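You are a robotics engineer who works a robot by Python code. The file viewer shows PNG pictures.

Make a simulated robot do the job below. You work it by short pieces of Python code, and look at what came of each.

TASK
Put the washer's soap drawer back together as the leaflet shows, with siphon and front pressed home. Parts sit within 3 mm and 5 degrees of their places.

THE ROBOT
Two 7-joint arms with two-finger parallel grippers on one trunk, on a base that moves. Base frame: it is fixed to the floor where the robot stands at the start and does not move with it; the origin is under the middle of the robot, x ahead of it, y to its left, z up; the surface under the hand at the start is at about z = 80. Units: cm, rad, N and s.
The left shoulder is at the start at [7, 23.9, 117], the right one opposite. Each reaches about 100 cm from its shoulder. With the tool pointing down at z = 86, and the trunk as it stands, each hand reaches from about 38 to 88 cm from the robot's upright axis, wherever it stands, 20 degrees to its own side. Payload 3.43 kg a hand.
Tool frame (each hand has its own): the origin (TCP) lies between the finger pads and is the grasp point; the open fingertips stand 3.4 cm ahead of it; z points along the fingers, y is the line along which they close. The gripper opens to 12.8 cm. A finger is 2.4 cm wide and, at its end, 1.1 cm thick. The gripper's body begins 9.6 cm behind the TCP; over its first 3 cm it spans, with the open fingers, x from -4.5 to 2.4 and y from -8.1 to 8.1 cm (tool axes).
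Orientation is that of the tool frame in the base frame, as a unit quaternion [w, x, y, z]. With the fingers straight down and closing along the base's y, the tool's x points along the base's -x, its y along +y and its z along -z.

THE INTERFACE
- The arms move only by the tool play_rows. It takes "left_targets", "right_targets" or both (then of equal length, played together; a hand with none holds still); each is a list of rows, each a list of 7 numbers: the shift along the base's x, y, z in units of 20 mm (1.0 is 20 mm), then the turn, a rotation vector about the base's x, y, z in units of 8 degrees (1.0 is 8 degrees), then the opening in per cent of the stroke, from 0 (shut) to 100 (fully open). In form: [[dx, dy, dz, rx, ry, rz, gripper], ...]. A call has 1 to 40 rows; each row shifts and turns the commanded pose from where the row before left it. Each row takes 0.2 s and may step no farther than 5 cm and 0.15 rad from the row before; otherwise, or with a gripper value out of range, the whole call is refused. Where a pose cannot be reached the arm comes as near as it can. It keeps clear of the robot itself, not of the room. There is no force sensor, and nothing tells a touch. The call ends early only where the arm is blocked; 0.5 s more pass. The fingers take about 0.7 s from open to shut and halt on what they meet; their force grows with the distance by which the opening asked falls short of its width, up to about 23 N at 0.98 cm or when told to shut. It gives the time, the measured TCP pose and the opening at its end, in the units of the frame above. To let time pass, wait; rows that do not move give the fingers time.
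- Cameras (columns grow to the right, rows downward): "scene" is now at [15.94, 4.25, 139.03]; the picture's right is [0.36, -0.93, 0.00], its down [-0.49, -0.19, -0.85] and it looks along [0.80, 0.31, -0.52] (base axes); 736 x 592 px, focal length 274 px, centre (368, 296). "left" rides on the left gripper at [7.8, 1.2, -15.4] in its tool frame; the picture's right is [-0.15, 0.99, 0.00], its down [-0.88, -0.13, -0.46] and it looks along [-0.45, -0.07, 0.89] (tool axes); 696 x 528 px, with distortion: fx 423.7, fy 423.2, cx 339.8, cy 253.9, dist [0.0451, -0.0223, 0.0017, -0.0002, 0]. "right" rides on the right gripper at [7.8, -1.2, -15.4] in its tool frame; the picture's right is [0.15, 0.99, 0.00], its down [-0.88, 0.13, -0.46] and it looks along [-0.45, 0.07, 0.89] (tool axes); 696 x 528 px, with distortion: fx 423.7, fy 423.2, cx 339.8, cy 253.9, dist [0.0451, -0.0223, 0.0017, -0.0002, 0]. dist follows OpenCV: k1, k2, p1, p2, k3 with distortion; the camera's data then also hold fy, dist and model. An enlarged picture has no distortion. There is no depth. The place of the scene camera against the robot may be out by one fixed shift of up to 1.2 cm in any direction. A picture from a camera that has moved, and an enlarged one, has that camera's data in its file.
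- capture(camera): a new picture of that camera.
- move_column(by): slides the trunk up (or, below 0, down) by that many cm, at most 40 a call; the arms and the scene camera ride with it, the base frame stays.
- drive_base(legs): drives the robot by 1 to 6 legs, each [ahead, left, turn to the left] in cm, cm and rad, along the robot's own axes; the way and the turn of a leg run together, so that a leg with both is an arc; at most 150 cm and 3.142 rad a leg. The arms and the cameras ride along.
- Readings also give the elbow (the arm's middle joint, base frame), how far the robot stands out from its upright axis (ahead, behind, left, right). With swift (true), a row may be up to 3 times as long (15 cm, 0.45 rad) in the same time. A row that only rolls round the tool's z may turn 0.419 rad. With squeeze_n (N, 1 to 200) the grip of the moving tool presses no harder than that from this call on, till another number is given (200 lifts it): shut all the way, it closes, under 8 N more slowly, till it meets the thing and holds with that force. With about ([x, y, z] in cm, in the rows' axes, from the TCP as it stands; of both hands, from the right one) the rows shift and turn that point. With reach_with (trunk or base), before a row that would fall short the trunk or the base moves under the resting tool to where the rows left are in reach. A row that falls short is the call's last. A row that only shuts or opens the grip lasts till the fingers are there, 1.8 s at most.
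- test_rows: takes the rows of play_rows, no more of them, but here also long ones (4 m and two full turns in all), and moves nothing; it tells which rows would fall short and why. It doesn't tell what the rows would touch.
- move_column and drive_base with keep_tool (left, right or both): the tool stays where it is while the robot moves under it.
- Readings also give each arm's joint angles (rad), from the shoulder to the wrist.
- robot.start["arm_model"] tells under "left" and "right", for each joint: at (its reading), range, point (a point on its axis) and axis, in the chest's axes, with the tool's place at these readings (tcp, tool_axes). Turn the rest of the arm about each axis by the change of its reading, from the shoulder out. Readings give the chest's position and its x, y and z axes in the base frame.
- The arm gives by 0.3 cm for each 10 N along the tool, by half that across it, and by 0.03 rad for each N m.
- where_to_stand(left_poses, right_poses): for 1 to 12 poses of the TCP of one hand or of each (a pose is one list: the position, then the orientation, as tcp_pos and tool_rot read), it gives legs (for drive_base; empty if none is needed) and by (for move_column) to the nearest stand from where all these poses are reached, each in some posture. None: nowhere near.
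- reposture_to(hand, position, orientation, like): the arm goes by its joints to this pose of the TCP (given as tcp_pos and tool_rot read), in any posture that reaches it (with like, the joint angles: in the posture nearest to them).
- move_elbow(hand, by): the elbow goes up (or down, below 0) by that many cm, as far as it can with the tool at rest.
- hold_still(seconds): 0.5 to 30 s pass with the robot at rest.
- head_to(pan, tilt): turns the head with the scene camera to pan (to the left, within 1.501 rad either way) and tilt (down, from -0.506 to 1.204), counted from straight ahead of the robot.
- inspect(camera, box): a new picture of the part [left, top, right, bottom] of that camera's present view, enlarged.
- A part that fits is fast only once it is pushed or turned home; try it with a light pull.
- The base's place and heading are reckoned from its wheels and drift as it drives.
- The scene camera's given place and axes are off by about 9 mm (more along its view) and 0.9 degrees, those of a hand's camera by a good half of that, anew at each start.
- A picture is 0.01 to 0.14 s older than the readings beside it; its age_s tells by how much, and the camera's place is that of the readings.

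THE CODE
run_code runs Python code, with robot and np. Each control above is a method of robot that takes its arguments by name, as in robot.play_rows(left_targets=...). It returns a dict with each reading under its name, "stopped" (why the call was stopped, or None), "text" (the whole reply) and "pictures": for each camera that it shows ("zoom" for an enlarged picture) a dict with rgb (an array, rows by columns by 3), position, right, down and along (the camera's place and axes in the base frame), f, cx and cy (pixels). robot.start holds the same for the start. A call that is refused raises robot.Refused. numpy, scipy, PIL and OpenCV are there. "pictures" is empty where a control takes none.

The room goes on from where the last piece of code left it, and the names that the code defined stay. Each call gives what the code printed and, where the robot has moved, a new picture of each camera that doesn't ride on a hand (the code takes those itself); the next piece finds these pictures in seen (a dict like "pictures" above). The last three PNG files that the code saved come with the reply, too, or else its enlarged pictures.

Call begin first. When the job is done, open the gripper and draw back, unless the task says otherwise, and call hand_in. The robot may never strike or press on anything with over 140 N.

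Request:
begin()

```text
The code runs in /workdir/runs/start0.
time: 0.0
left_tcp_pos: [50.41, 55.45, 110.93]
left_tool_rot: [0.0, -0.001, 1.0, 0.001]
left_finger_gap: 12.79
left_joint angles: [-0.323, 2.059, 0.337, 1.691, 2.025, -1.491, 0.265]
left_elbow: [16.69, 61.5, 136.05]
right_tcp_pos: [71.98, -6.11, 114.81]
right_tool_rot: [0.0, 0.001, 1.0, -0.001]
right_finger_gap: 12.81
right_joint angles: [1.805, 0.182, -1.367, 1.019, -1.499, 1.897, -2.269]
right_elbow: [48.43, -28.83, 127.73]
trunk travel left (down, up): [-65.0, 29.0]
robot x, y, heading: [-0.53, 0.12, -0.004]
stands out: [77.4, 29.9, 69.5, 36.5]
chest position: [0.49, 0.23, 117.05]
chest axes: [[1.0, 0.0, -0.004], [0.0, 1.0, -0.0018], [0.004, 0.0018, 1.0]]
head pan, tilt: [0.368, 0.543]
at 0 s; pictures: scene
```

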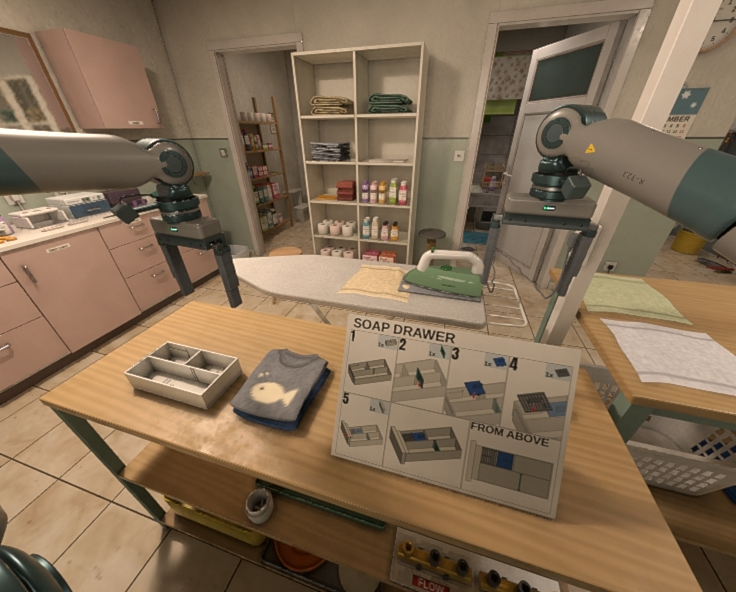

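```python
from PIL import Image
import json
print(robot.start.keys())
r=robot.inspect(camera="scene", box=[325,305,590,525])
Image.fromarray(r['pictures']['zoom']['rgb']).save('a.png')
print(r['text'])
r=robot.inspect(camera="scene", box=[110,320,260,430])
Image.fromarray(r['pictures']['zoom']['rgb']).save('b.png')
print(robot.start['arm_model'])
```

```text
dict_keys(['stopped', 'text', 'time', 'left_tcp_pos', 'left_tool_rot', 'left_finger_gap', 'left_joint angles', 'left_elbow', 'right_tcp_pos', 'right_tool_rot', 'right_finger_gap', 'right_joint angles', 'right_elbow', 'trunk travel left (down, up)', 'robot x, y, heading', 'stands out', 'chest position', 'chest axes', 'head pan, tilt', 'pictures', 'arm_model'])
2.69 times; it has an f, cx and cy of its own
{'left': {'at': [-0.32271, 2.05914, 0.33615, 1.69192, 2.02476, -1.49086, 0.26512], 'range': [[-1.15192, 2.96706], [-0.40143, 2.56563], [-2.56563, 2.56563], [0.03491, 2.51327], [-2.86234, 2.86234], [-2.00713, 2.00713], [-3.00197, 3.00197]], 'point': [[6.53, 16.12, 0.09], [6.53, 23.73, 0.11], [8.42, 35.07, 5.85], [16.05, 61.02, 19.2], [27.29, 61.02, 19.85], [49.32, 55.06, 18.18], [49.37, 55.08, 12.68]], 'axis': [[0.0, -1.0, -0.0018], [0.9497, 0.0006, -0.3133], [-0.147, -0.8823, -0.4472], [0.0521, 0.4446, -0.8942], [-0.9628, 0.2602, 0.0733], [-0.2612, -0.9653, -0.0048], [-0.0076, -0.0029, 1.0]], 'slides': [False, False, False, False, False, False, False], 'tcp': [49.5, 55.13, -5.42], 'tool_axes': [[-1.0, -0.0008, -0.0076], [-0.0008, 1.0, 0.0029], [0.0076, 0.0029, -1.0]]}, 'right': {'at': [1.80554, 0.18169, -1.36712, 1.01892, -1.49854, 1.89647, -2.2691], 'range': [[-1.15192, 2.96706], [-0.40143, 2.56563], [-2.56563, 2.56563], [0.03491, 2.51327], [-2.86234, 2.86234], [-2.00713, 2.00713], [-3.00197, 3.00197]], 'point': [[6.53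, -16.54, 0.03], [6.53, -24.16, 0.02], [18.81, -26.48, 3.0], [47.88, -28.77, 10.75], [56.85, -23.12, 14.5], [70.74, -6.53, 21.97], [70.78, -6.51, 16.47]], 'axis': [[0.0, -1.0, -0.0018], [0.2365, 0.0018, -0.9716], [0.9556, -0.1812, 0.2323], [-0.2671, -0.2007, 0.9425], [0.6067, 0.7249, 0.3263], [-0.766, 0.6428, -0.0036], [0.007, 0.0027, -1.0]], 'slides': [False, False, False, False, False, False, False], 'tcp': [70.91, -6.46, -1.63], 'tool_axes': [[-1.0, -0.0002, -0.007], [-0.0002, 1.0, 0.0027], [0.007, 0.0027, -1.0]]}}
at 0 s; pictures: a.png, b.png
```

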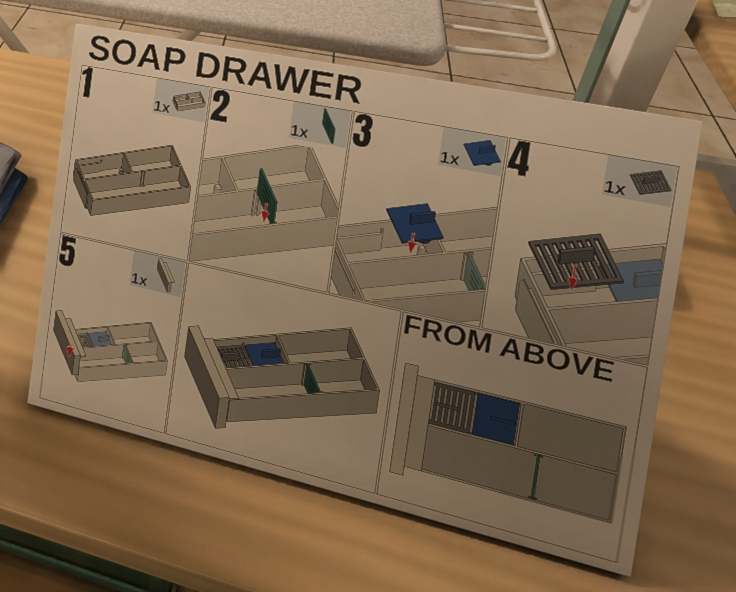

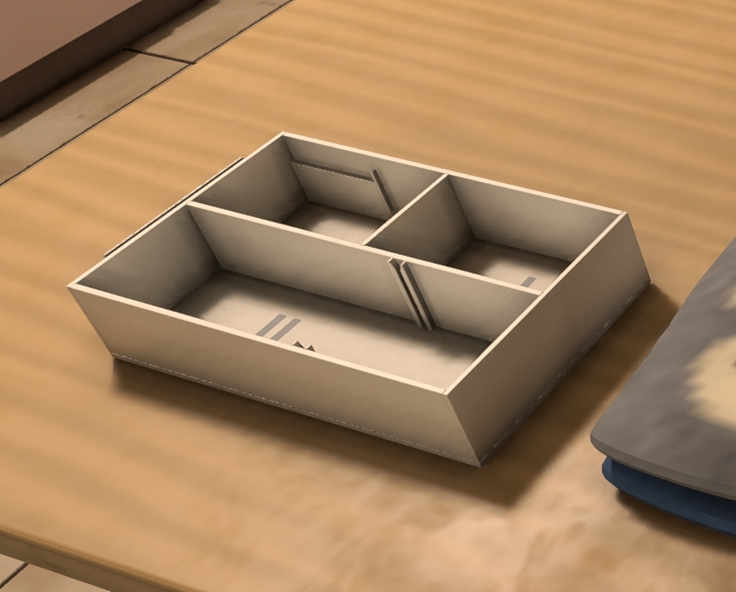

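```python
def Z(cam,box,name):
    r=robot.inspect(camera=cam, box=box)
    p=r['pictures']['zoom']
    Image.fromarray(p['rgb']).save(name)
    return p
Z('scene',[340,325,460,415],'a.png')
Z('scene',[440,340,575,440],'b.png')
Z('scene',[330,385,470,485],'c.png')
```

```text
at 0 s; pictures: a.png, b.png, c.png
```

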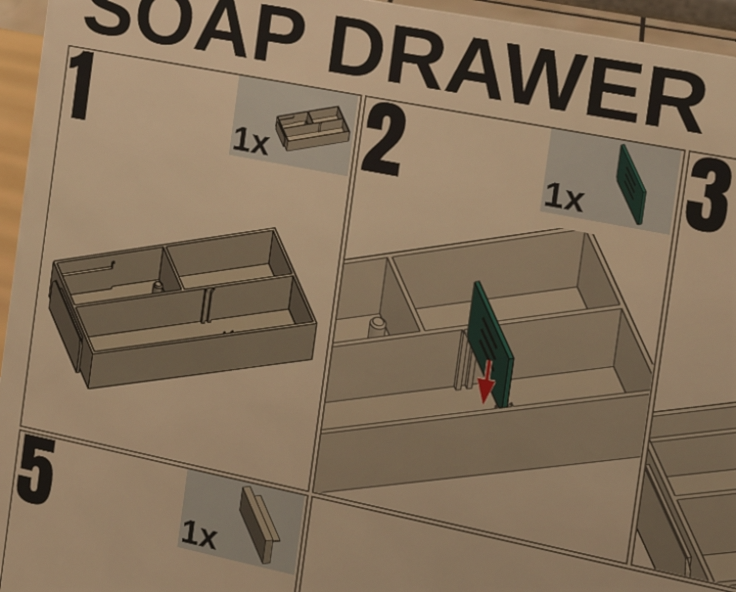

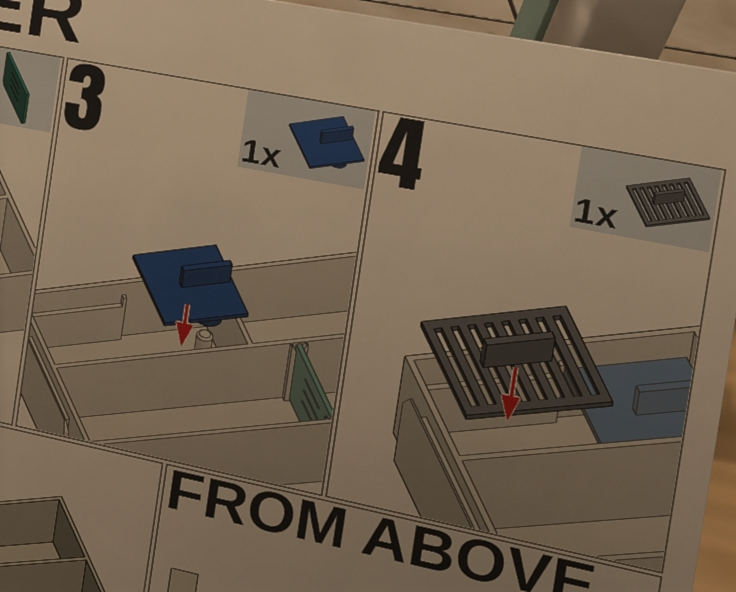

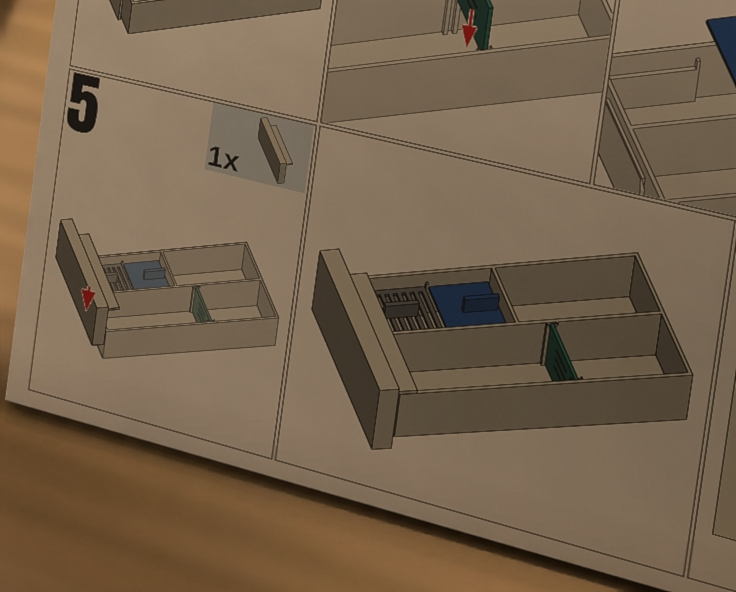

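```python
Z('scene',[455,415,570,510],'a.png')
r=robot.head_to(pan=1.2,tilt=0.5)
Image.fromarray(r['pictures']['scene']['rgb']).save('b.png')
r=robot.head_to(pan=-0.8,tilt=0.5)
Image.fromarray(r['pictures']['scene']['rgb']).save('c.png')
```

```text
Traceback (most recent call last):
  File "code3", line 3, in <module>
    Image.fromarray(r['pictures']['scene']['rgb']).save('b.png')
                    ~~~~~~~~~~~~~^^^^^^^^^
KeyError: 'scene'
at 2 s; pictures: scene, a.png
```

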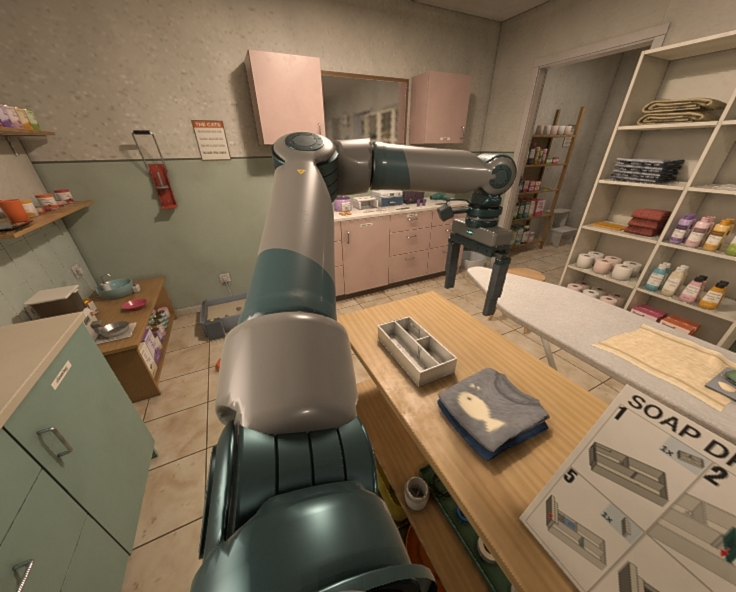

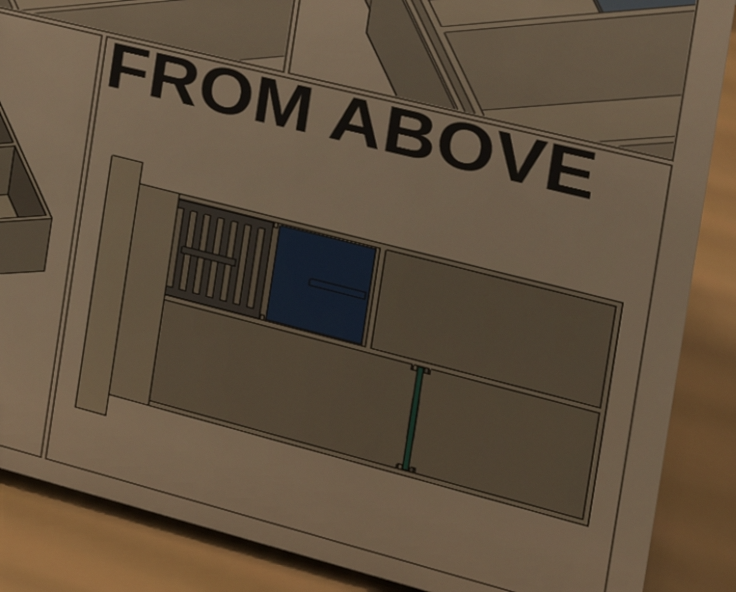

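```python
def C(cam,name=None):
    r=robot.capture(camera=cam)
    p=r['pictures'][cam]
    if name: Image.fromarray(p['rgb']).save(name)
    return p
Z('scene',[325,170,465,270],'a.png')
r=robot.head_to(pan=-0.5,tilt=0.5)
C('scene','b.png')
r=robot.head_to(pan=-1.4,tilt=0.5)
```

```text
at 5 s; pictures: scene, a.png, b.png
```

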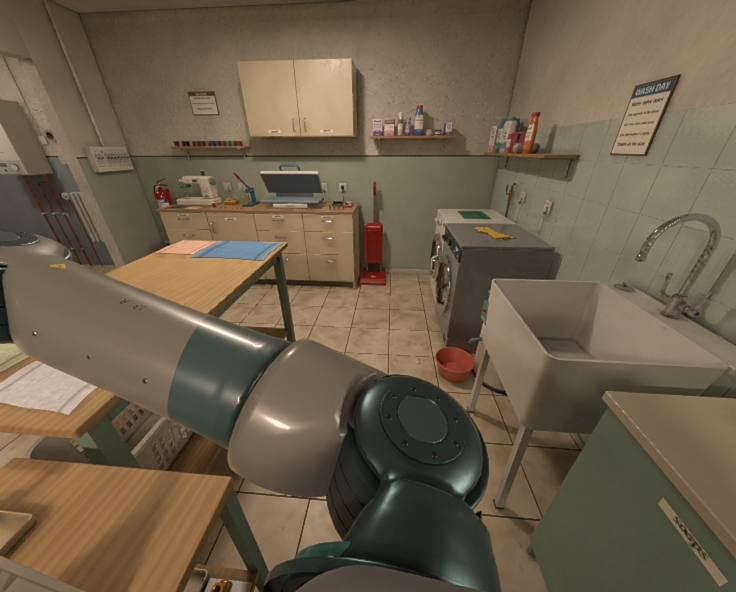

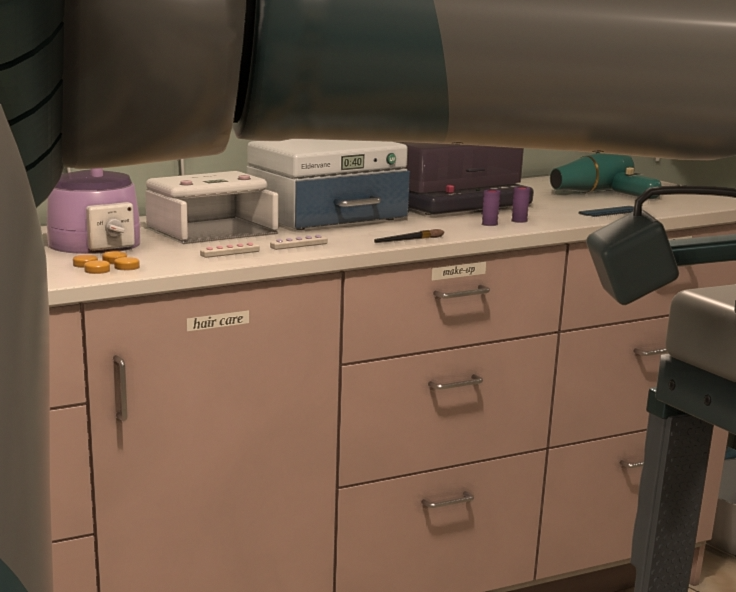

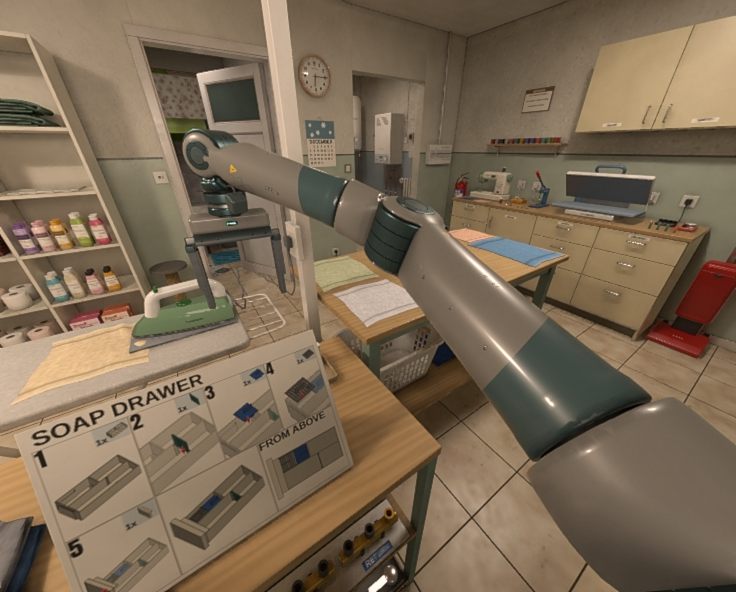

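```python
r=robot.head_to(pan=0.2,tilt=0.65)
pr=C('right','a.png'); pl=C('left','b.png')
print({k:v for k,v in pr.items() if k!='rgb'})
print(r['text'])
```

```text
{'position': array([ 64.04,  -7.07, 130.01]), 'right': array([-0.1474,  0.9891, -0.002 ]), 'down': array([0.8811, 0.1323, 0.4542]), 'along': array([ 0.4495,  0.0652, -0.8909]), 'f': 423.7, 'cx': 339.8, 'cy': 253.9, 'fy': 423.2, 'dist': array([ 0.0451, -0.0223,  0.0017, -0.0002,  0.    ]), 'model': 'radial', 'age_s': 0.103}
time: 7.4
left_tcp_pos: [50.44, 55.47, 110.94]
left_tool_rot: [-0.001, -0.001, 1.0, 0.0]
left_finger_gap: 12.79
left_joint angles: [-0.325, 2.059, 0.337, 1.689, 2.026, -1.492, 0.264]
left_elbow: [16.46, 61.55, 135.69]
right_tcp_pos: [71.98, -6.16, 114.81]
right_tool_rot: [0.0, 0.001, 1.0, -0.001]
right_finger_gap: 12.81
right_joint angles: [1.806, 0.182, -1.368, 1.018, -1.497, 1.897, -2.271]
right_elbow: [48.43, -28.83, 127.73]
trunk travel left (down, up): [-65.0, 29.0]
robot x, y, heading: [-0.53, 0.12, -0.004]
stands out: [77.5, 29.9, 69.5, 36.5]
chest position: [0.49, 0.23, 117.05]
chest axes: [[1.0, 0.0, -0.004], [0.0, 1.0, -0.0018], [0.004, 0.0018, 1.0]]
head pan, tilt: [0.201, 0.651]
at 7 s; pictures: scene, a.png, b.png
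```

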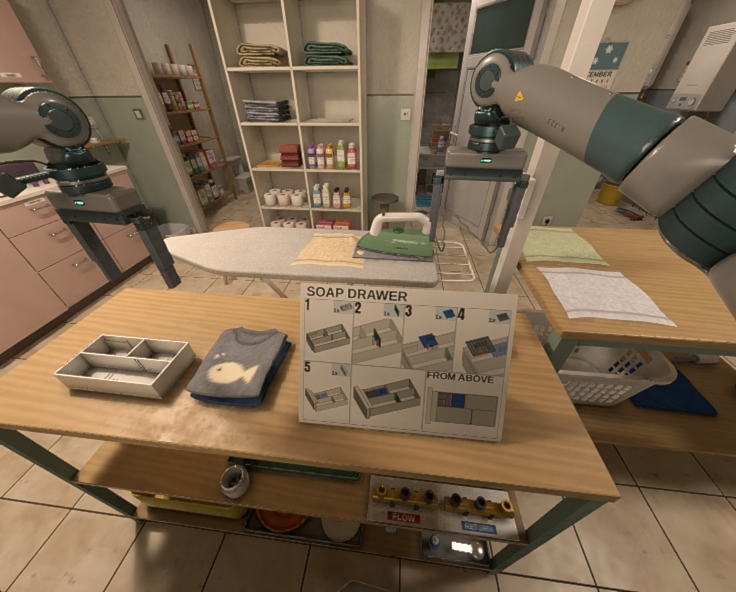

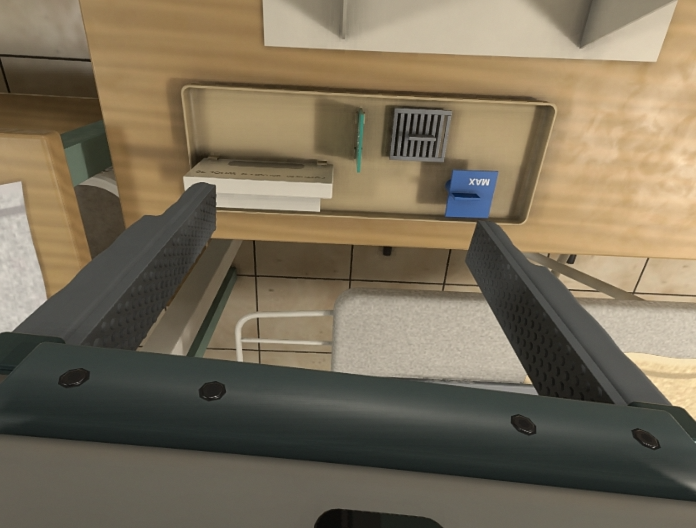

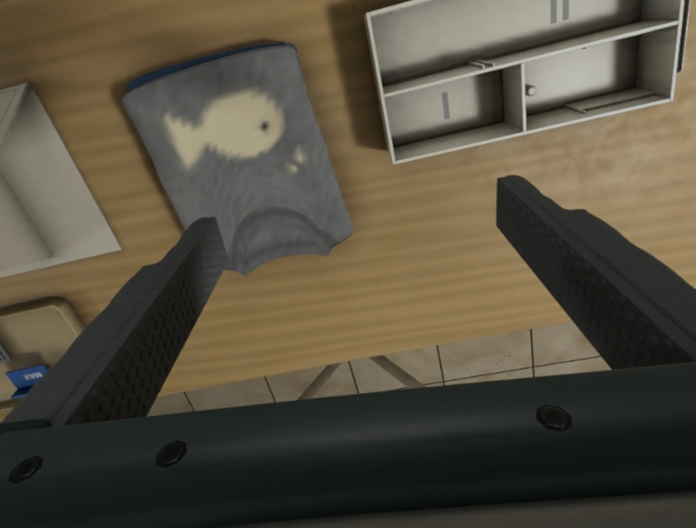

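```python
import cv2
from scipy.spatial.transform import Rotation as Rot
def ray(p,u,v):
    if 'dist' in p and p['dist'] is not None and np.any(p['dist']):
        K=np.array([[p['f'],0,p['cx']],[0,p.get('fy',p['f']),p['cy']],[0,0,1]])
        x,y=cv2.undistortPoints(np.array([[[u,v]]],float),K,np.array(p['dist']))[0,0]
    else:
        x=(u-p['cx'])/p['f']; y=(v-p['cy'])/p.get('fy',p['f'])
    d=np.array(p['along'])+x*np.array(p['right'])+y*np.array(p['down'])
    return np.array(p['position']),d/np.linalg.norm(d)
def onz(p,u,v,z):
    o,d=ray(p,u,v); return o+d*(z-o[2])/d[2]
def proj(p,X):
    X=np.atleast_2d(np.array(X,float))-p['position']
    c=np.stack([X@p['right'],X@p['down'],X@p['along']],1)
    if 'dist' in p and p['dist'] is not None and np.any(p['dist']):
        K=np.array([[p['f'],0,p['cx']],[0,p.get('fy',p['f']),p['cy']],[0,0,1]])
        return cv2.projectPoints(c,np.zeros(3),np.zeros(3),K,np.array(p['dist']))[0][:,0]
    return np.stack([p['cx']+p['f']*c[:,0]/c[:,2],p['cy']+p.get('fy',p['f'])*c[:,1]/c[:,2]],1)
def tri(obs):
    A=np.zeros((3,3));b=np.zeros(3);R=[]
    for p,u,v in obs:
        o,d=ray(p,u,v);M=np.eye(3)-np.outer(d,d);A+=M;b+=M@o;R.append((o,M))
    X=np.linalg.solve(A,b)
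    return X,[round(float(np.linalg.norm(M@(X-o))),3) for o,M in R]
np.set_printoptions(precision=3,suppress=True,linewidth=150)
z1=Z('right',[170,100,350,230],'a.png')
z2=Z('right',[335,90,515,230],'b.png')
z3=Z('left',[350,0,696,200],'c.png')
print({k:v for k,v in z1.items() if k!='rgb'})
for uv in [(183,88),(556,103),(525,222),(185,205),(360,140),(420,135),(470,195),(260,185),(265,45),(657,60)]:
    print(uv,onz(pr,*uv,81))
for uv in [(367,15),(393,163),(675,100),(530,90)]:
    print(uv,onz(pl,*uv,85))
```

```text
{'position': array([ 64.04,  -7.07, 130.01]), 'right': array([-0.147,  0.989, -0.002]), 'down': array([0.881, 0.132, 0.454]), 'along': array([ 0.45 ,  0.065, -0.891]), 'f': 1648.4, 'cx': 656.2, 'cy': 606.8, 'age_s': 0.103}
(183, 88) [ 71.44  -23.088  81.   ]
(556, 103) [67.037 17.016 81.   ]
(525, 222) [80.943 18.572 81.   ]
(185, 205) [ 84.924 -23.153  81.   ]
(360, 140) [73.996 -3.358 81.   ]
(420, 135) [72.458  3.26  81.   ]
(470, 195) [78.524 10.876 81.   ]
(260, 185) [ 81.013 -14.295  81.   ]
(265, 45) [ 65.97 -14.67  81.  ]
(657, 60) [61.543 25.636 81.   ]
(367, 15) [41.304 59.175 85.   ]
(393, 163) [54.179 60.25  85.   ]
(675, 100) [52.219 85.968 85.   ]
(530, 90) [49.366 73.053 85.   ]
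at 7 s; pictures: a.png, b.png, c.png
```

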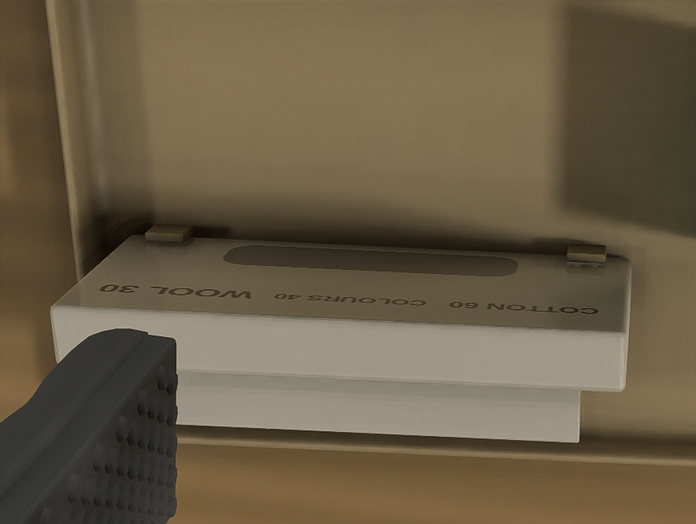

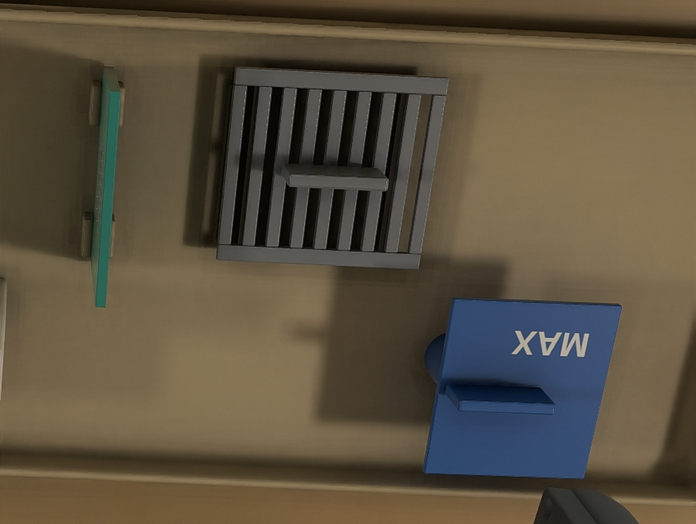

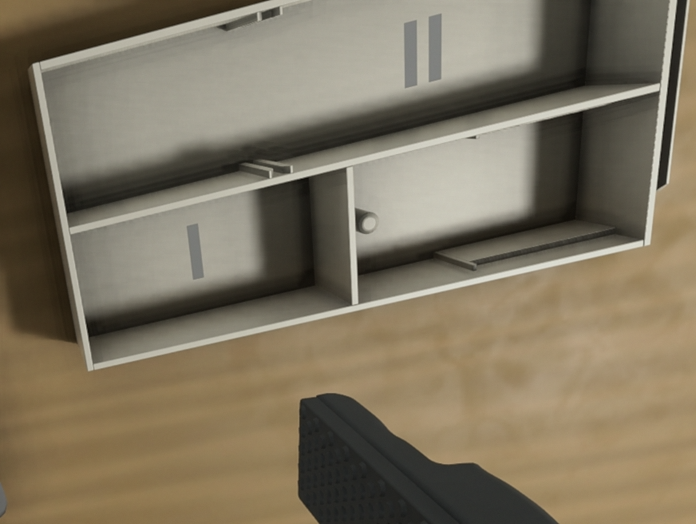

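```python
ps=seen['scene']
for uv in [(620,497),(0,425),(300,421),(502,440),(125,289)]:
    print(uv,onz(ps,*uv,80))
def q2R(q): return Rot.from_quat([q[1],q[2],q[3],q[0]])
def R2q(R):
    x,y,z,w=R.as_quat(); return [w,x,y,z]
ST={'r':r}
GR={'left':100,'right':100}
def pose(h):
    r=ST['r']; return np.array(r[h+'_tcp_pos'],float),q2R(r[h+'_tool_rot'])
DOWN=q2R([0,0,1,0])
def ori(yaw=0,pitch=0,roll=0):
    # yaw about base z; pitch about tool y; roll about tool x (deg)
    return Rot.from_euler('z',yaw,degrees=True)*DOWN*Rot.from_euler('y',pitch,degrees=True)*Rot.from_euler('x',roll,degrees=True)
def mkrows(p0,R0,p1,R1,g,step=3.0,astep=0.12):
    d=np.array(p1,float)-p0; rv=(R1*R0.inv()).as_rotvec()
    n=int(max(1,np.ceil(np.linalg.norm(d)/step),np.ceil(np.linalg.norm(rv)/astep)))
    return [list(d/n/2)+list(np.degrees(rv)/n/8)+[g] for _ in range(n)]
def play(h,rows,**kw):
    for i in range(0,len(rows),40):
        r=robot.play_rows(**{h+'_targets':[[float(x) for x in w] for w in rows[i:i+40]]},**kw); ST['r']=r
        if r['stopped']: print('STOPPED',r['stopped']); break
    return r
def mv(h,p=None,R=None,g=None,step=3.0,astep=0.12,quiet=False,**kw):
    p0,R0=pose(h)
    if p is None:p=p0
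    if R is None:R=R0
    if g is not None:GR[h]=g
    r=play(h,mkrows(p0,R0,p,R,GR[h],step,astep),**kw)
    p1,R1=pose(h)
    if not quiet: print(h,'at',p1,'err',p1-np.array(p),'rot err',np.degrees((R1*R.inv()).as_rotvec()),'gap',r[h+'_finger_gap'],'t',r['time'])
    return r
def test(h,wps):
    p0,R0=pose(h);rows=[]
    for p,R in wps:
        rows+=mkrows(p0,R0,p,R,GR[h],12,0.4);p0=np.array(p,float);R0=R
    t=robot.test_rows(**{h+'_targets':[[float(x) for x in w] for w in rows]}); print(t['text'])
test('left',[([50,72,108],ori(0))])
test('left',[([60,30,120],ori(0)),([78,10,120],ori(0)),([78,10,86],ori(0))])
test('left',[([60,30,120],ori(0)),([80,-14,120],ori(-90)),([80,-14,88],ori(-90))])
r=mv('left',[50,72,108],ori(0))
print(r['text'])
p=C('left','a.png')
print(robot.capture(camera='left').keys())
```

```text
(620, 497) [ 41.397 -38.161  80.   ]
(0, 425) [29.486 85.648 80.   ]
(300, 421) [43.15 22.91 80.  ]
(502, 440) [ 47.648 -19.422  80.   ]
(125, 289) [ 76.471 103.379  80.   ]
every row is in reach
left hand would fall short: row 4, 5, 6, 7, 8, 9 (row 4: joint 2 at its end (1 is at the shoulder); short by 0.7 cm and 0.0 rad; another posture of the arm reaches the last pose; with reach_with the robot looks for a place from which the rows are in reach)
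left hand would fall short: row 4, 5, 6, 7, 8, 9, 10, 11 (row 4: joint 1, 2 at its end (1 is at the shoulder); short by 0.7 cm and 0.017 rad; no clear posture reaches the last pose from here; it does with the base 20.0 cm ahead and 0.0 to the left; with reach_with the robot looks for a place from which the rows are in reach)
left at [ 50.09  72.27 107.99] err [ 0.09  0.27 -0.01] rot err [ 0.    -0.229  0.   ] gap 12.79 t 9.9
time: 9.9
left_tcp_pos: [50.09, 72.27, 107.99]
left_tool_rot: [0.002, 0.0, 1.0, 0.0]
left_finger_gap: 12.79
left_joint angles: [-0.415, 1.963, 0.298, 1.262, 1.955, -1.539, -0.175]
left_elbow: [16.76, 63.36, 131.45]
right_tcp_pos: [71.97, -6.15, 114.82]
right_tool_rot: [0.0, 0.001, 1.0, -0.001]
right_finger_gap: 12.81
right_joint angles: [1.806, 0.183, -1.367, 1.018, -1.497, 1.897, -2.271]
right_elbow: [48.46, -28.56, 127.67]
left joints allow a turn about the tool's z of: [2.793, -3.665]
trunk travel left (down, up): [-65.0, 29.0]
robot x, y, heading: [-0.53, 0.12, -0.004]
stands out: [77.5, 29.9, 80.3, 36.5]
chest position: [0.48, 0.27, 117.05]
chest axes: [[1.0, 0.0, -0.004], [0.0, 1.0, -0.0021], [0.004, 0.0021, 1.0]]
head pan, tilt: [0.201, 0.651]
dict_keys(['stopped', 'text', 'taken', 'pictures'])
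at 10 s; pictures: scene, a.png
```

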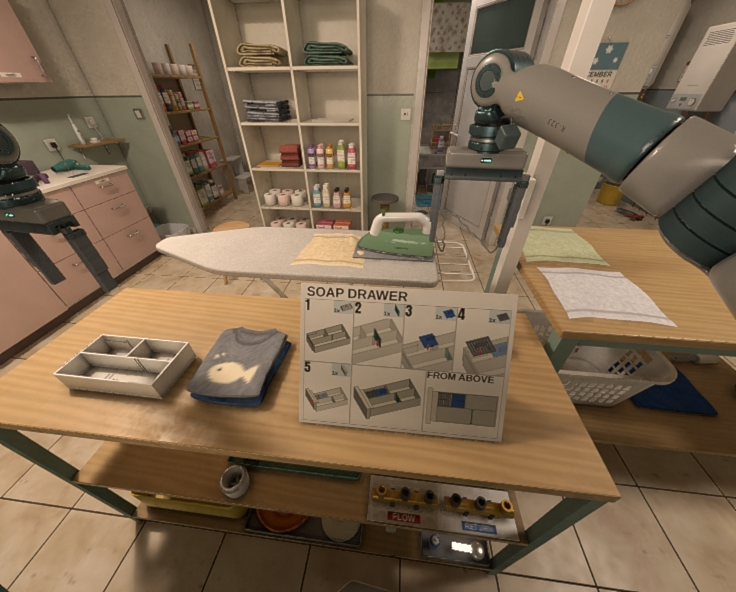

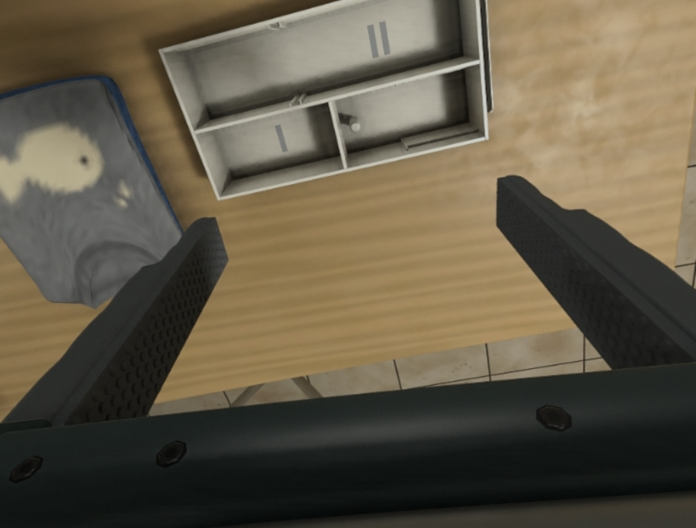

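```python
import pickle
V={}
def snap(h,name,box=None,save=None):
    p=C(h) if box is None else robot.inspect(camera=h,box=box)['pictures']['zoom']
    p=dict(p); p['tcp'],p['R']=pose(h); p['hand']=h
    V[name]=p
    Image.fromarray(p['rgb']).save(save or ('v_'+name+'.png'))
    return p
V['L0']=dict(pl,tcp=np.array([50.44,55.47,110.94]),R=q2R([-0.001,-0.001,1,0]),hand='left')
snap('left','L1')
CAM={'left':np.array([7.8,1.2,-15.4]),'right':np.array([7.8,-1.2,-15.4])}
def lookpose(h,T,d,R):
    # TCP pose such that T is on camera axis, d cm beyond the TCP
    a=-CAM[h]/np.linalg.norm(CAM[h])
    return np.array(T,float)-d*R.apply(a),R
T=[47,73,83]
for yaw,pit,rol in [(0,0,0),(0,20,0),(0,-20,0),(90,0,0),(-60,0,0),(150,0,0)]:
    P,R=lookpose('left',T,15,ori(yaw,pit,rol)); print(yaw,pit,P,R.apply([0,0,1])); test('left',[(P,R)])
```

```text
0 0 [40.239 74.04  96.349] [ 0.  0. -1.]
every row is in reach
0 20 [45.212 74.04  97.857] [-0.342  0.    -0.94 ]
every row is in reach
0 -20 [36.081 74.04  93.232] [ 0.342  0.    -0.94 ]
every row is in reach
90 0 [45.96  66.239 96.349] [ 0.  0. -1.]
every row is in reach
-60 0 [44.52  79.376 96.349] [ 0.  0. -1.]
every row is in reach
150 0 [52.335 68.719 96.349] [ 0.  0. -1.]
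every row is in reach
at 10 s; pictures: scene, v_L1.png
```

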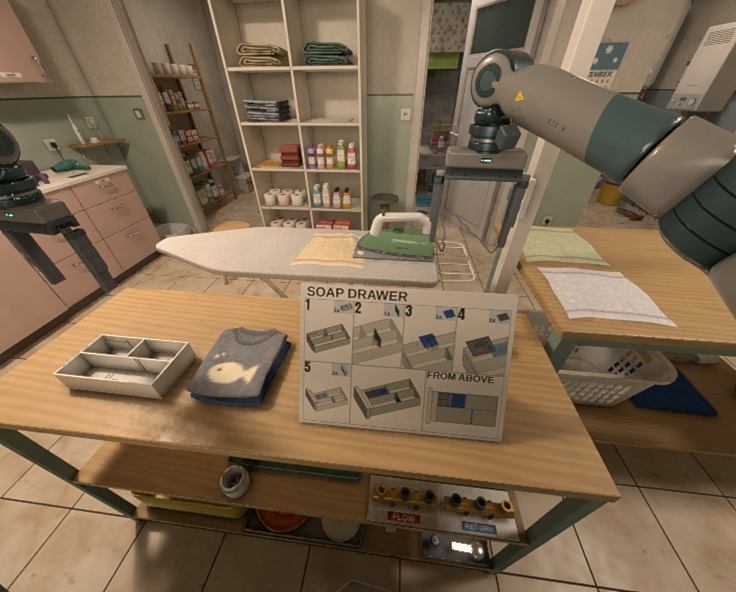

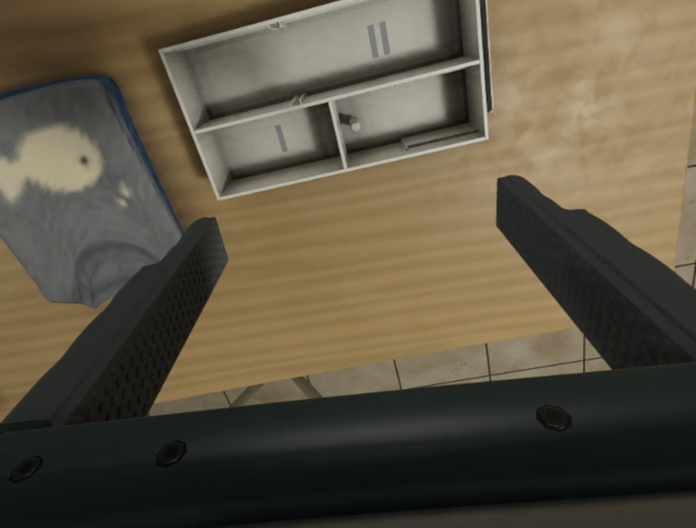

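```python
def zsnap(h,name,pts,margin=15,save=None):
    # zoom onto the bounding box of 3D points
    p=C(h); uv=proj(p,pts)
    b=[max(0,uv[:,0].min()-margin),max(0,uv[:,1].min()-margin),min(696,uv[:,0].max()+margin),min(528,uv[:,1].max()+margin)]
    return snap(h,name,[int(x) for x in b],save)
mv('left',[43,73,100],ori(0)); snap('left','L2')
mv('left',[48,73,99],ori(0,22)); snap('left','L3')
mv('left',[47,70,99],ori(90,10)); snap('left','L4')
```

```text
left at [42.7  72.66 99.98] err [-0.3  -0.34 -0.02] rot err [-0.115  0.     0.115] gap 12.79 t 11.4
left at [47.89 73.   99.02] err [-0.11  0.    0.02] rot err [-0.291  0.26  -0.294] gap 12.79 t 13.1
left at [47.35 70.09 99.13] err [0.35 0.09 0.13] rot err [-0.147  0.565 -0.049] gap 12.79 t 16.6
at 17 s; pictures: scene, v_L2.png, v_L3.png, v_L4.png
```

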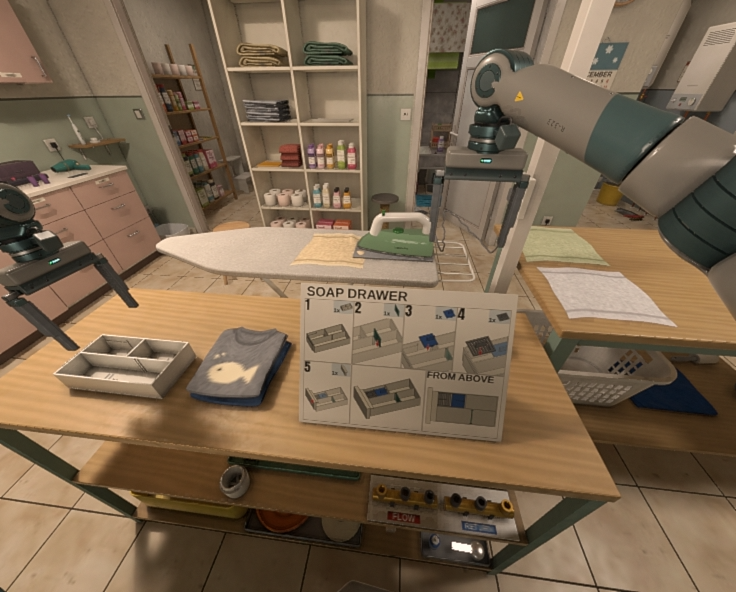

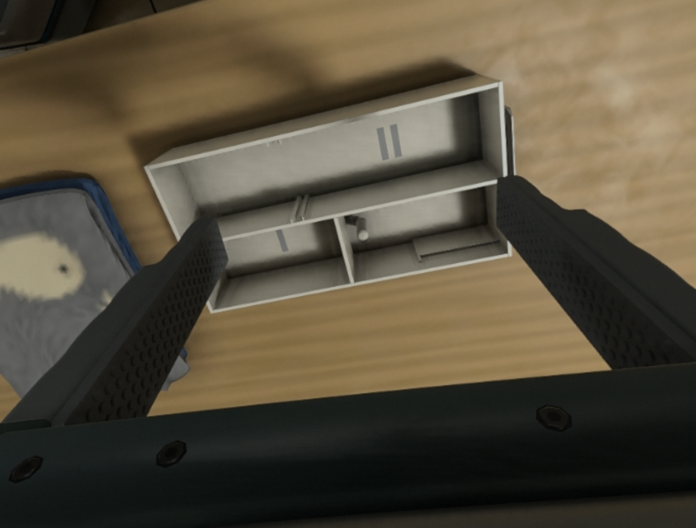

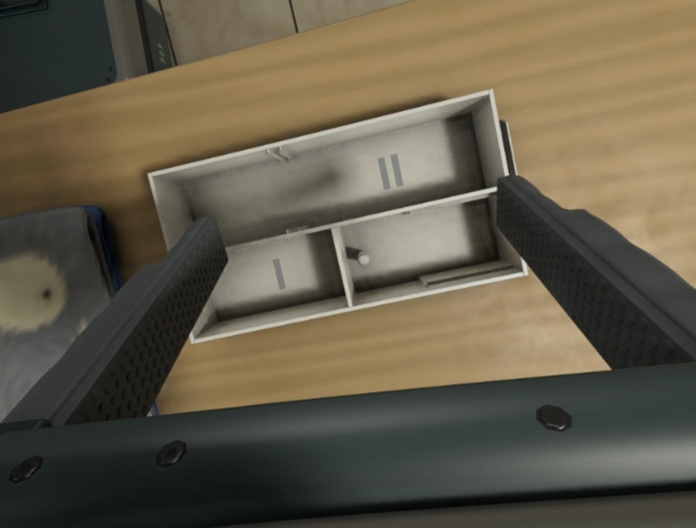

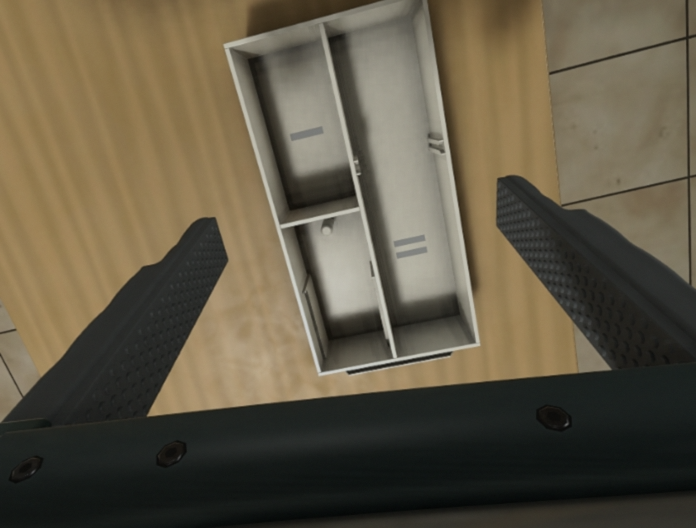

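```python
mv('left',[50,68,102],ori(140,0)); snap('left','L5')
test('left',[([48,80,104],ori(0)),([47,84,100],ori(-90,0))])
mv('left',[48,80,104],ori(0)); 
mv('left',[47,84,100],ori(-82,0)); snap('left','L6')
print(ST['r']['text'])
```

```text
left at [ 49.77  68.08 101.99] err [-0.23  0.08 -0.01] rot err [ 0.323 -0.118  0.122] gap 12.79 t 18.8
every row is in reach
left at [ 48.15  80.   104.04] err [0.15 0.   0.04] rot err [-0.115 -0.115  0.   ] gap 12.79 t 23.6
left at [47.1  83.95 99.88] err [ 0.1  -0.05 -0.12] rot err [-0.248  0.064  0.027] gap 12.79 t 26.8
time: 26.8
left_tcp_pos: [47.1, 83.95, 99.88]
left_tool_rot: [0.001, 0.656, 0.755, -0.002]
left_finger_gap: 12.79
left_joint angles: [-0.726, 1.89, 0.415, 0.888, 1.969, -1.47, -1.957]
left_elbow: [19.26, 64.35, 126.12]
right_tcp_pos: [71.79, -6.07, 114.72]
right_tool_rot: [0.0, 0.001, 1.0, -0.001]
right_finger_gap: 12.81
right_joint angles: [1.803, 0.183, -1.365, 1.023, -1.501, 1.897, -2.269]
right_elbow: [48.31, -28.77, 127.47]
left joints allow a turn about the tool's z of: [1.047, -5.236]
trunk travel left (down, up): [-65.0, 29.0]
robot x, y, heading: [-0.53, 0.12, -0.004]
stands out: [77.4, 29.9, 94.0, 36.5]
chest position: [0.47, 0.27, 117.07]
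chest axes: [[1.0, 0.0, -0.004], [0.0, 1.0, -0.0024], [0.004, 0.0024, 1.0]]
head pan, tilt: [0.201, 0.651]
at 27 s; pictures: scene, v_L5.png, v_L6.png
```

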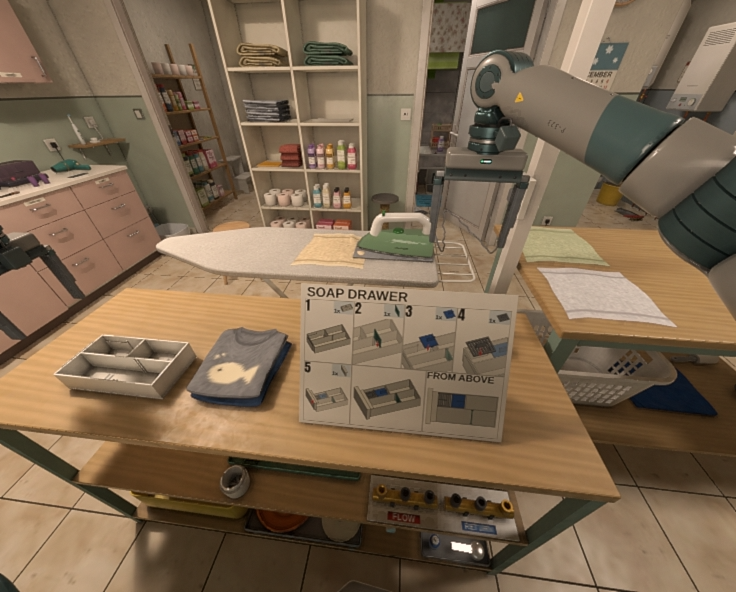

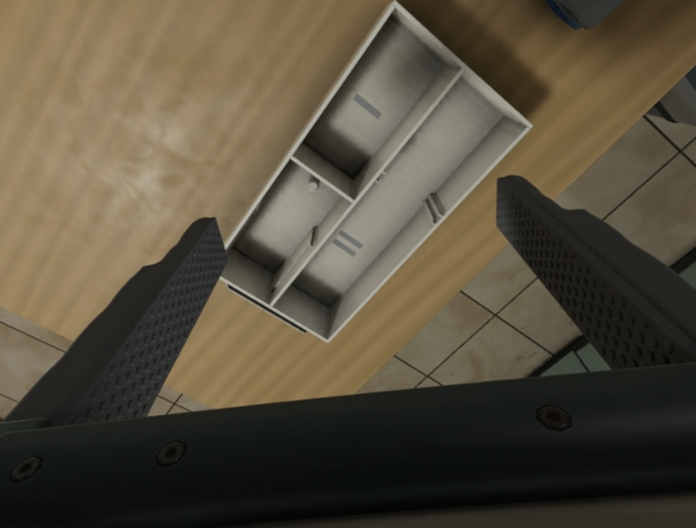

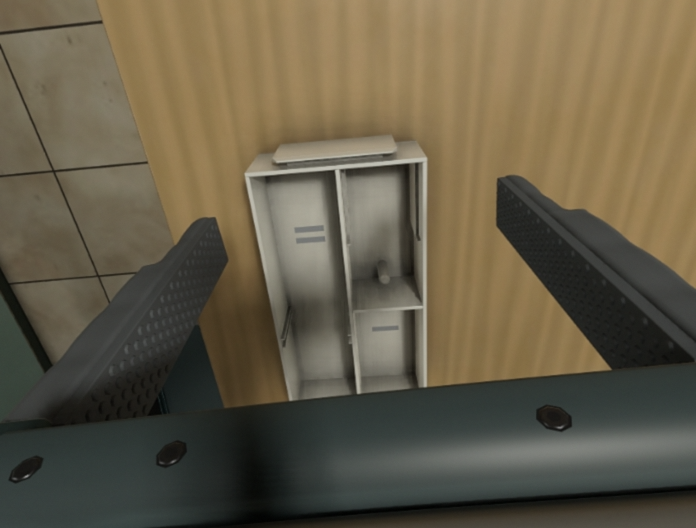

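```python
snap('left','L6a',[240,110,440,230])
mv('left',[47,88,94],ori(-86,-15)); snap('left','L7')
p=C('left'); print(proj(p,[[46,86,83]]))
u,v=proj(p,[[46,86,83]])[0]
snap('left','L7a',[int(u-130),int(v-100),int(u+130),int(v+100)])
```

```text
left at [46.83 86.02 97.  ] err [-0.17 -1.98  3.  ] rot err [6.853 0.669 1.756] gap 12.79 t 28.9
[[323.325 133.664]]
at 29 s; pictures: scene, v_L6a.png, v_L7.png, v_L7a.png
```

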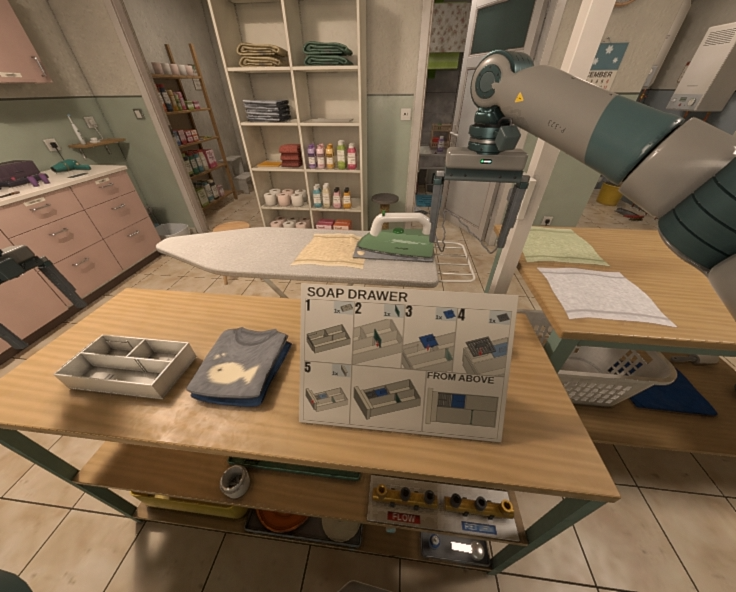

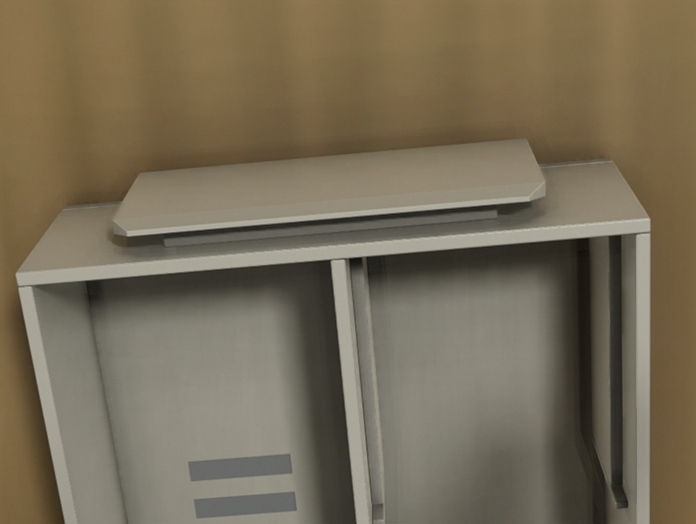

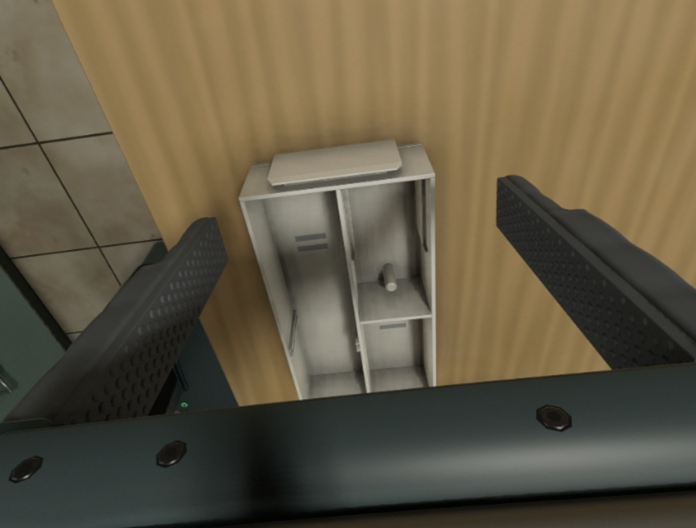

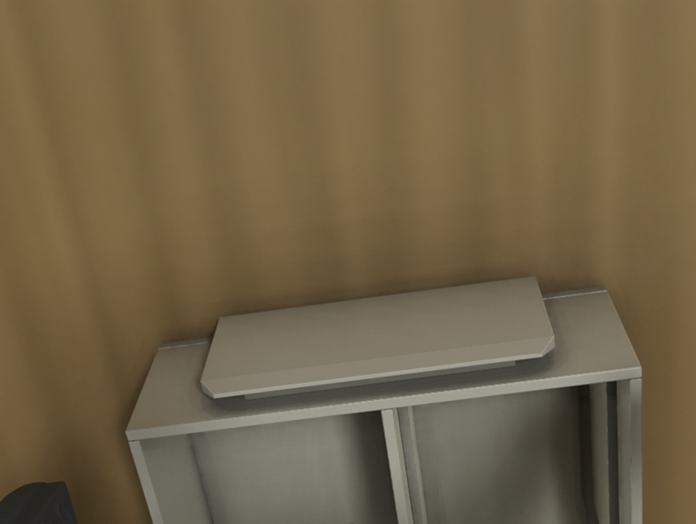

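```python
print(ST['r']['text'][:600])
from scipy.optimize import least_squares
from scipy.ndimage import map_coordinates, gaussian_filter
def corr(p,c):
    # apply hand-eye correction c (t in cam axes, rotvec in cam axes) to picture p
    M=np.stack([p['right'],p['down'],p['along']],1)
    U,_,Vt=np.linalg.svd(M); M=U@Vt
    M2=M@Rot.from_rotvec(c[3:6]).as_matrix()
    q=dict(p); q['position']=np.array(p['position'])+M@c[:3]; q['right'],q['down'],q['along']=M2.T
    return q
obs={'A':{'L1':(160,49),'L2':(145,167),'L3':(148,173),'L5':(533,126),'L0':(366,13)},
'B':{'L1':(219,199),'L2':(212,313),'L3':(193,343),'L4':(224,44),'L5':(394,0),'L0':(393,163)},
'C':{'L1':(489,139),'L2':(511,256),'L3':(527,273),'L4':(319,376),'L6':(427,157),'L7':(435,175),'L0':(675,100)},
'D':{'L2':(502,81),'L3':(493,89),'L4':(481,346),'L5':(329,343),'L6':(245,173),'L7':(238,198)}}
def Dw(dp,P):
    # drawer frame -> base; dp=(x,y,z,yaw); drawer X = lateral (approx base x), Y = toward the front
    return Rot.from_euler('z',dp[3]).apply(np.array(P,float))+np.array(dp[:3])
def res(x):
    c=x[:6];dp=x[6:10];W,L=x[10:12]
    P={'A':[-W/2,-L/2,0],'B':[W/2,-L/2,0],'C':[W/2,L/2,0],'D':[-W/2,L/2,0]}
    o=[]
    for k in obs:
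        for v,uv in obs[k].items():
            o+=list(proj(corr(V[v],c),Dw(dp,P[k]))[0]-uv)
    return np.r_[o,c[:3]/0.5,c[3:]/0.01]
s=least_squares(res,[0]*6+[47,73,85,0.07,13,26])
print(s.x, np.degrees(s.x[3:6])); print(s.fun)
for k in V:
    p=V[k]; print(k,p['R'].inv().apply(p['position']-p['tcp']),p['R'].inv().apply(p['along']))
```

```text
time: 28.9
left_tcp_pos: [46.83, 86.02, 97.0]
left_tool_rot: [0.052, 0.669, 0.74, -0.048]
left_finger_gap: 12.79
left_joint angles: [-1.096, 2.004, 0.372, 0.469, 2.449, -1.527, -2.325]
left_elbow: [25.56, 62.1, 123.26]
left hand out of reach, approached as far as the arm can: row 2 (row 2: joint 1 at its end (1 is at the shoulder); short by 0.8 cm and 0.035 rad)
right_tcp_pos: [71.79, -6.07, 114.73]
right_tool_rot: [0.0, 0.001, 1.0, -0.001]
right_finger_gap: 12.81
right_joint angles: [1.801, 0.183, -1.363, 1.023, -1.503, 1.899, -2.267]
right_elbow: [48.42, -28.59, 127.32]
left joints allow a t
[-0.315  0.098  0.196 -0.001 -0.018  0.    46.734 70.99  85.775  0.078 12.923 24.835] [-0.077 -1.048  0.021]
[-0.893 -0.662  1.718  1.162 -0.437 -0.041  0.554  0.353  0.311 -0.387 -0.388 -0.024  1.156  0.756 -1.908 -0.183  0.015  0.33   0.96   0.693  0.481
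  1.201 -0.394 -1.603  1.581  0.32   0.351  1.341 -0.451 -0.94   0.244  1.281 -0.744 -2.529 -0.712 -0.152  0.821  1.196 -1.597 -1.26  -0.639 -0.738
 -0.094 -0.124 -0.109  0.825 -0.1   -0.866 -0.63   0.196  0.392 -0.134 -1.829  0.037]
L0 [  7.888   1.256 -15.334] [-0.45  -0.068  0.89 ]
L1 [  7.738   1.08  -15.431] [-0.451 -0.067  0.89 ]
L2 [  7.798   1.165 -15.492] [-0.453 -0.067  0.889]
L3 [  7.749   1.206 -15.431] [-0.451 -0.068  0.89 ]
L4 [  7.94    1.289 -15.41 ] [-0.452 -0.068  0.89 ]
L5 [  7.929   1.158 -15.533] [-0.453 -0.063  0.889]
L6 [  7.722   1.051 -15.514] [-0.45  -0.067  0.891]
L6a [  7.722   1.051 -15.514] [-0.45  -0.067  0.891]
L7 [  7.635   1.122 -15.343] [-0.451 -0.066  0.89 ]
L7a [  7.635   1.122 -15.343] [-0.451 -0.066  0.89 ]
at 29 s; pictures: none, as the robot has not moved
```

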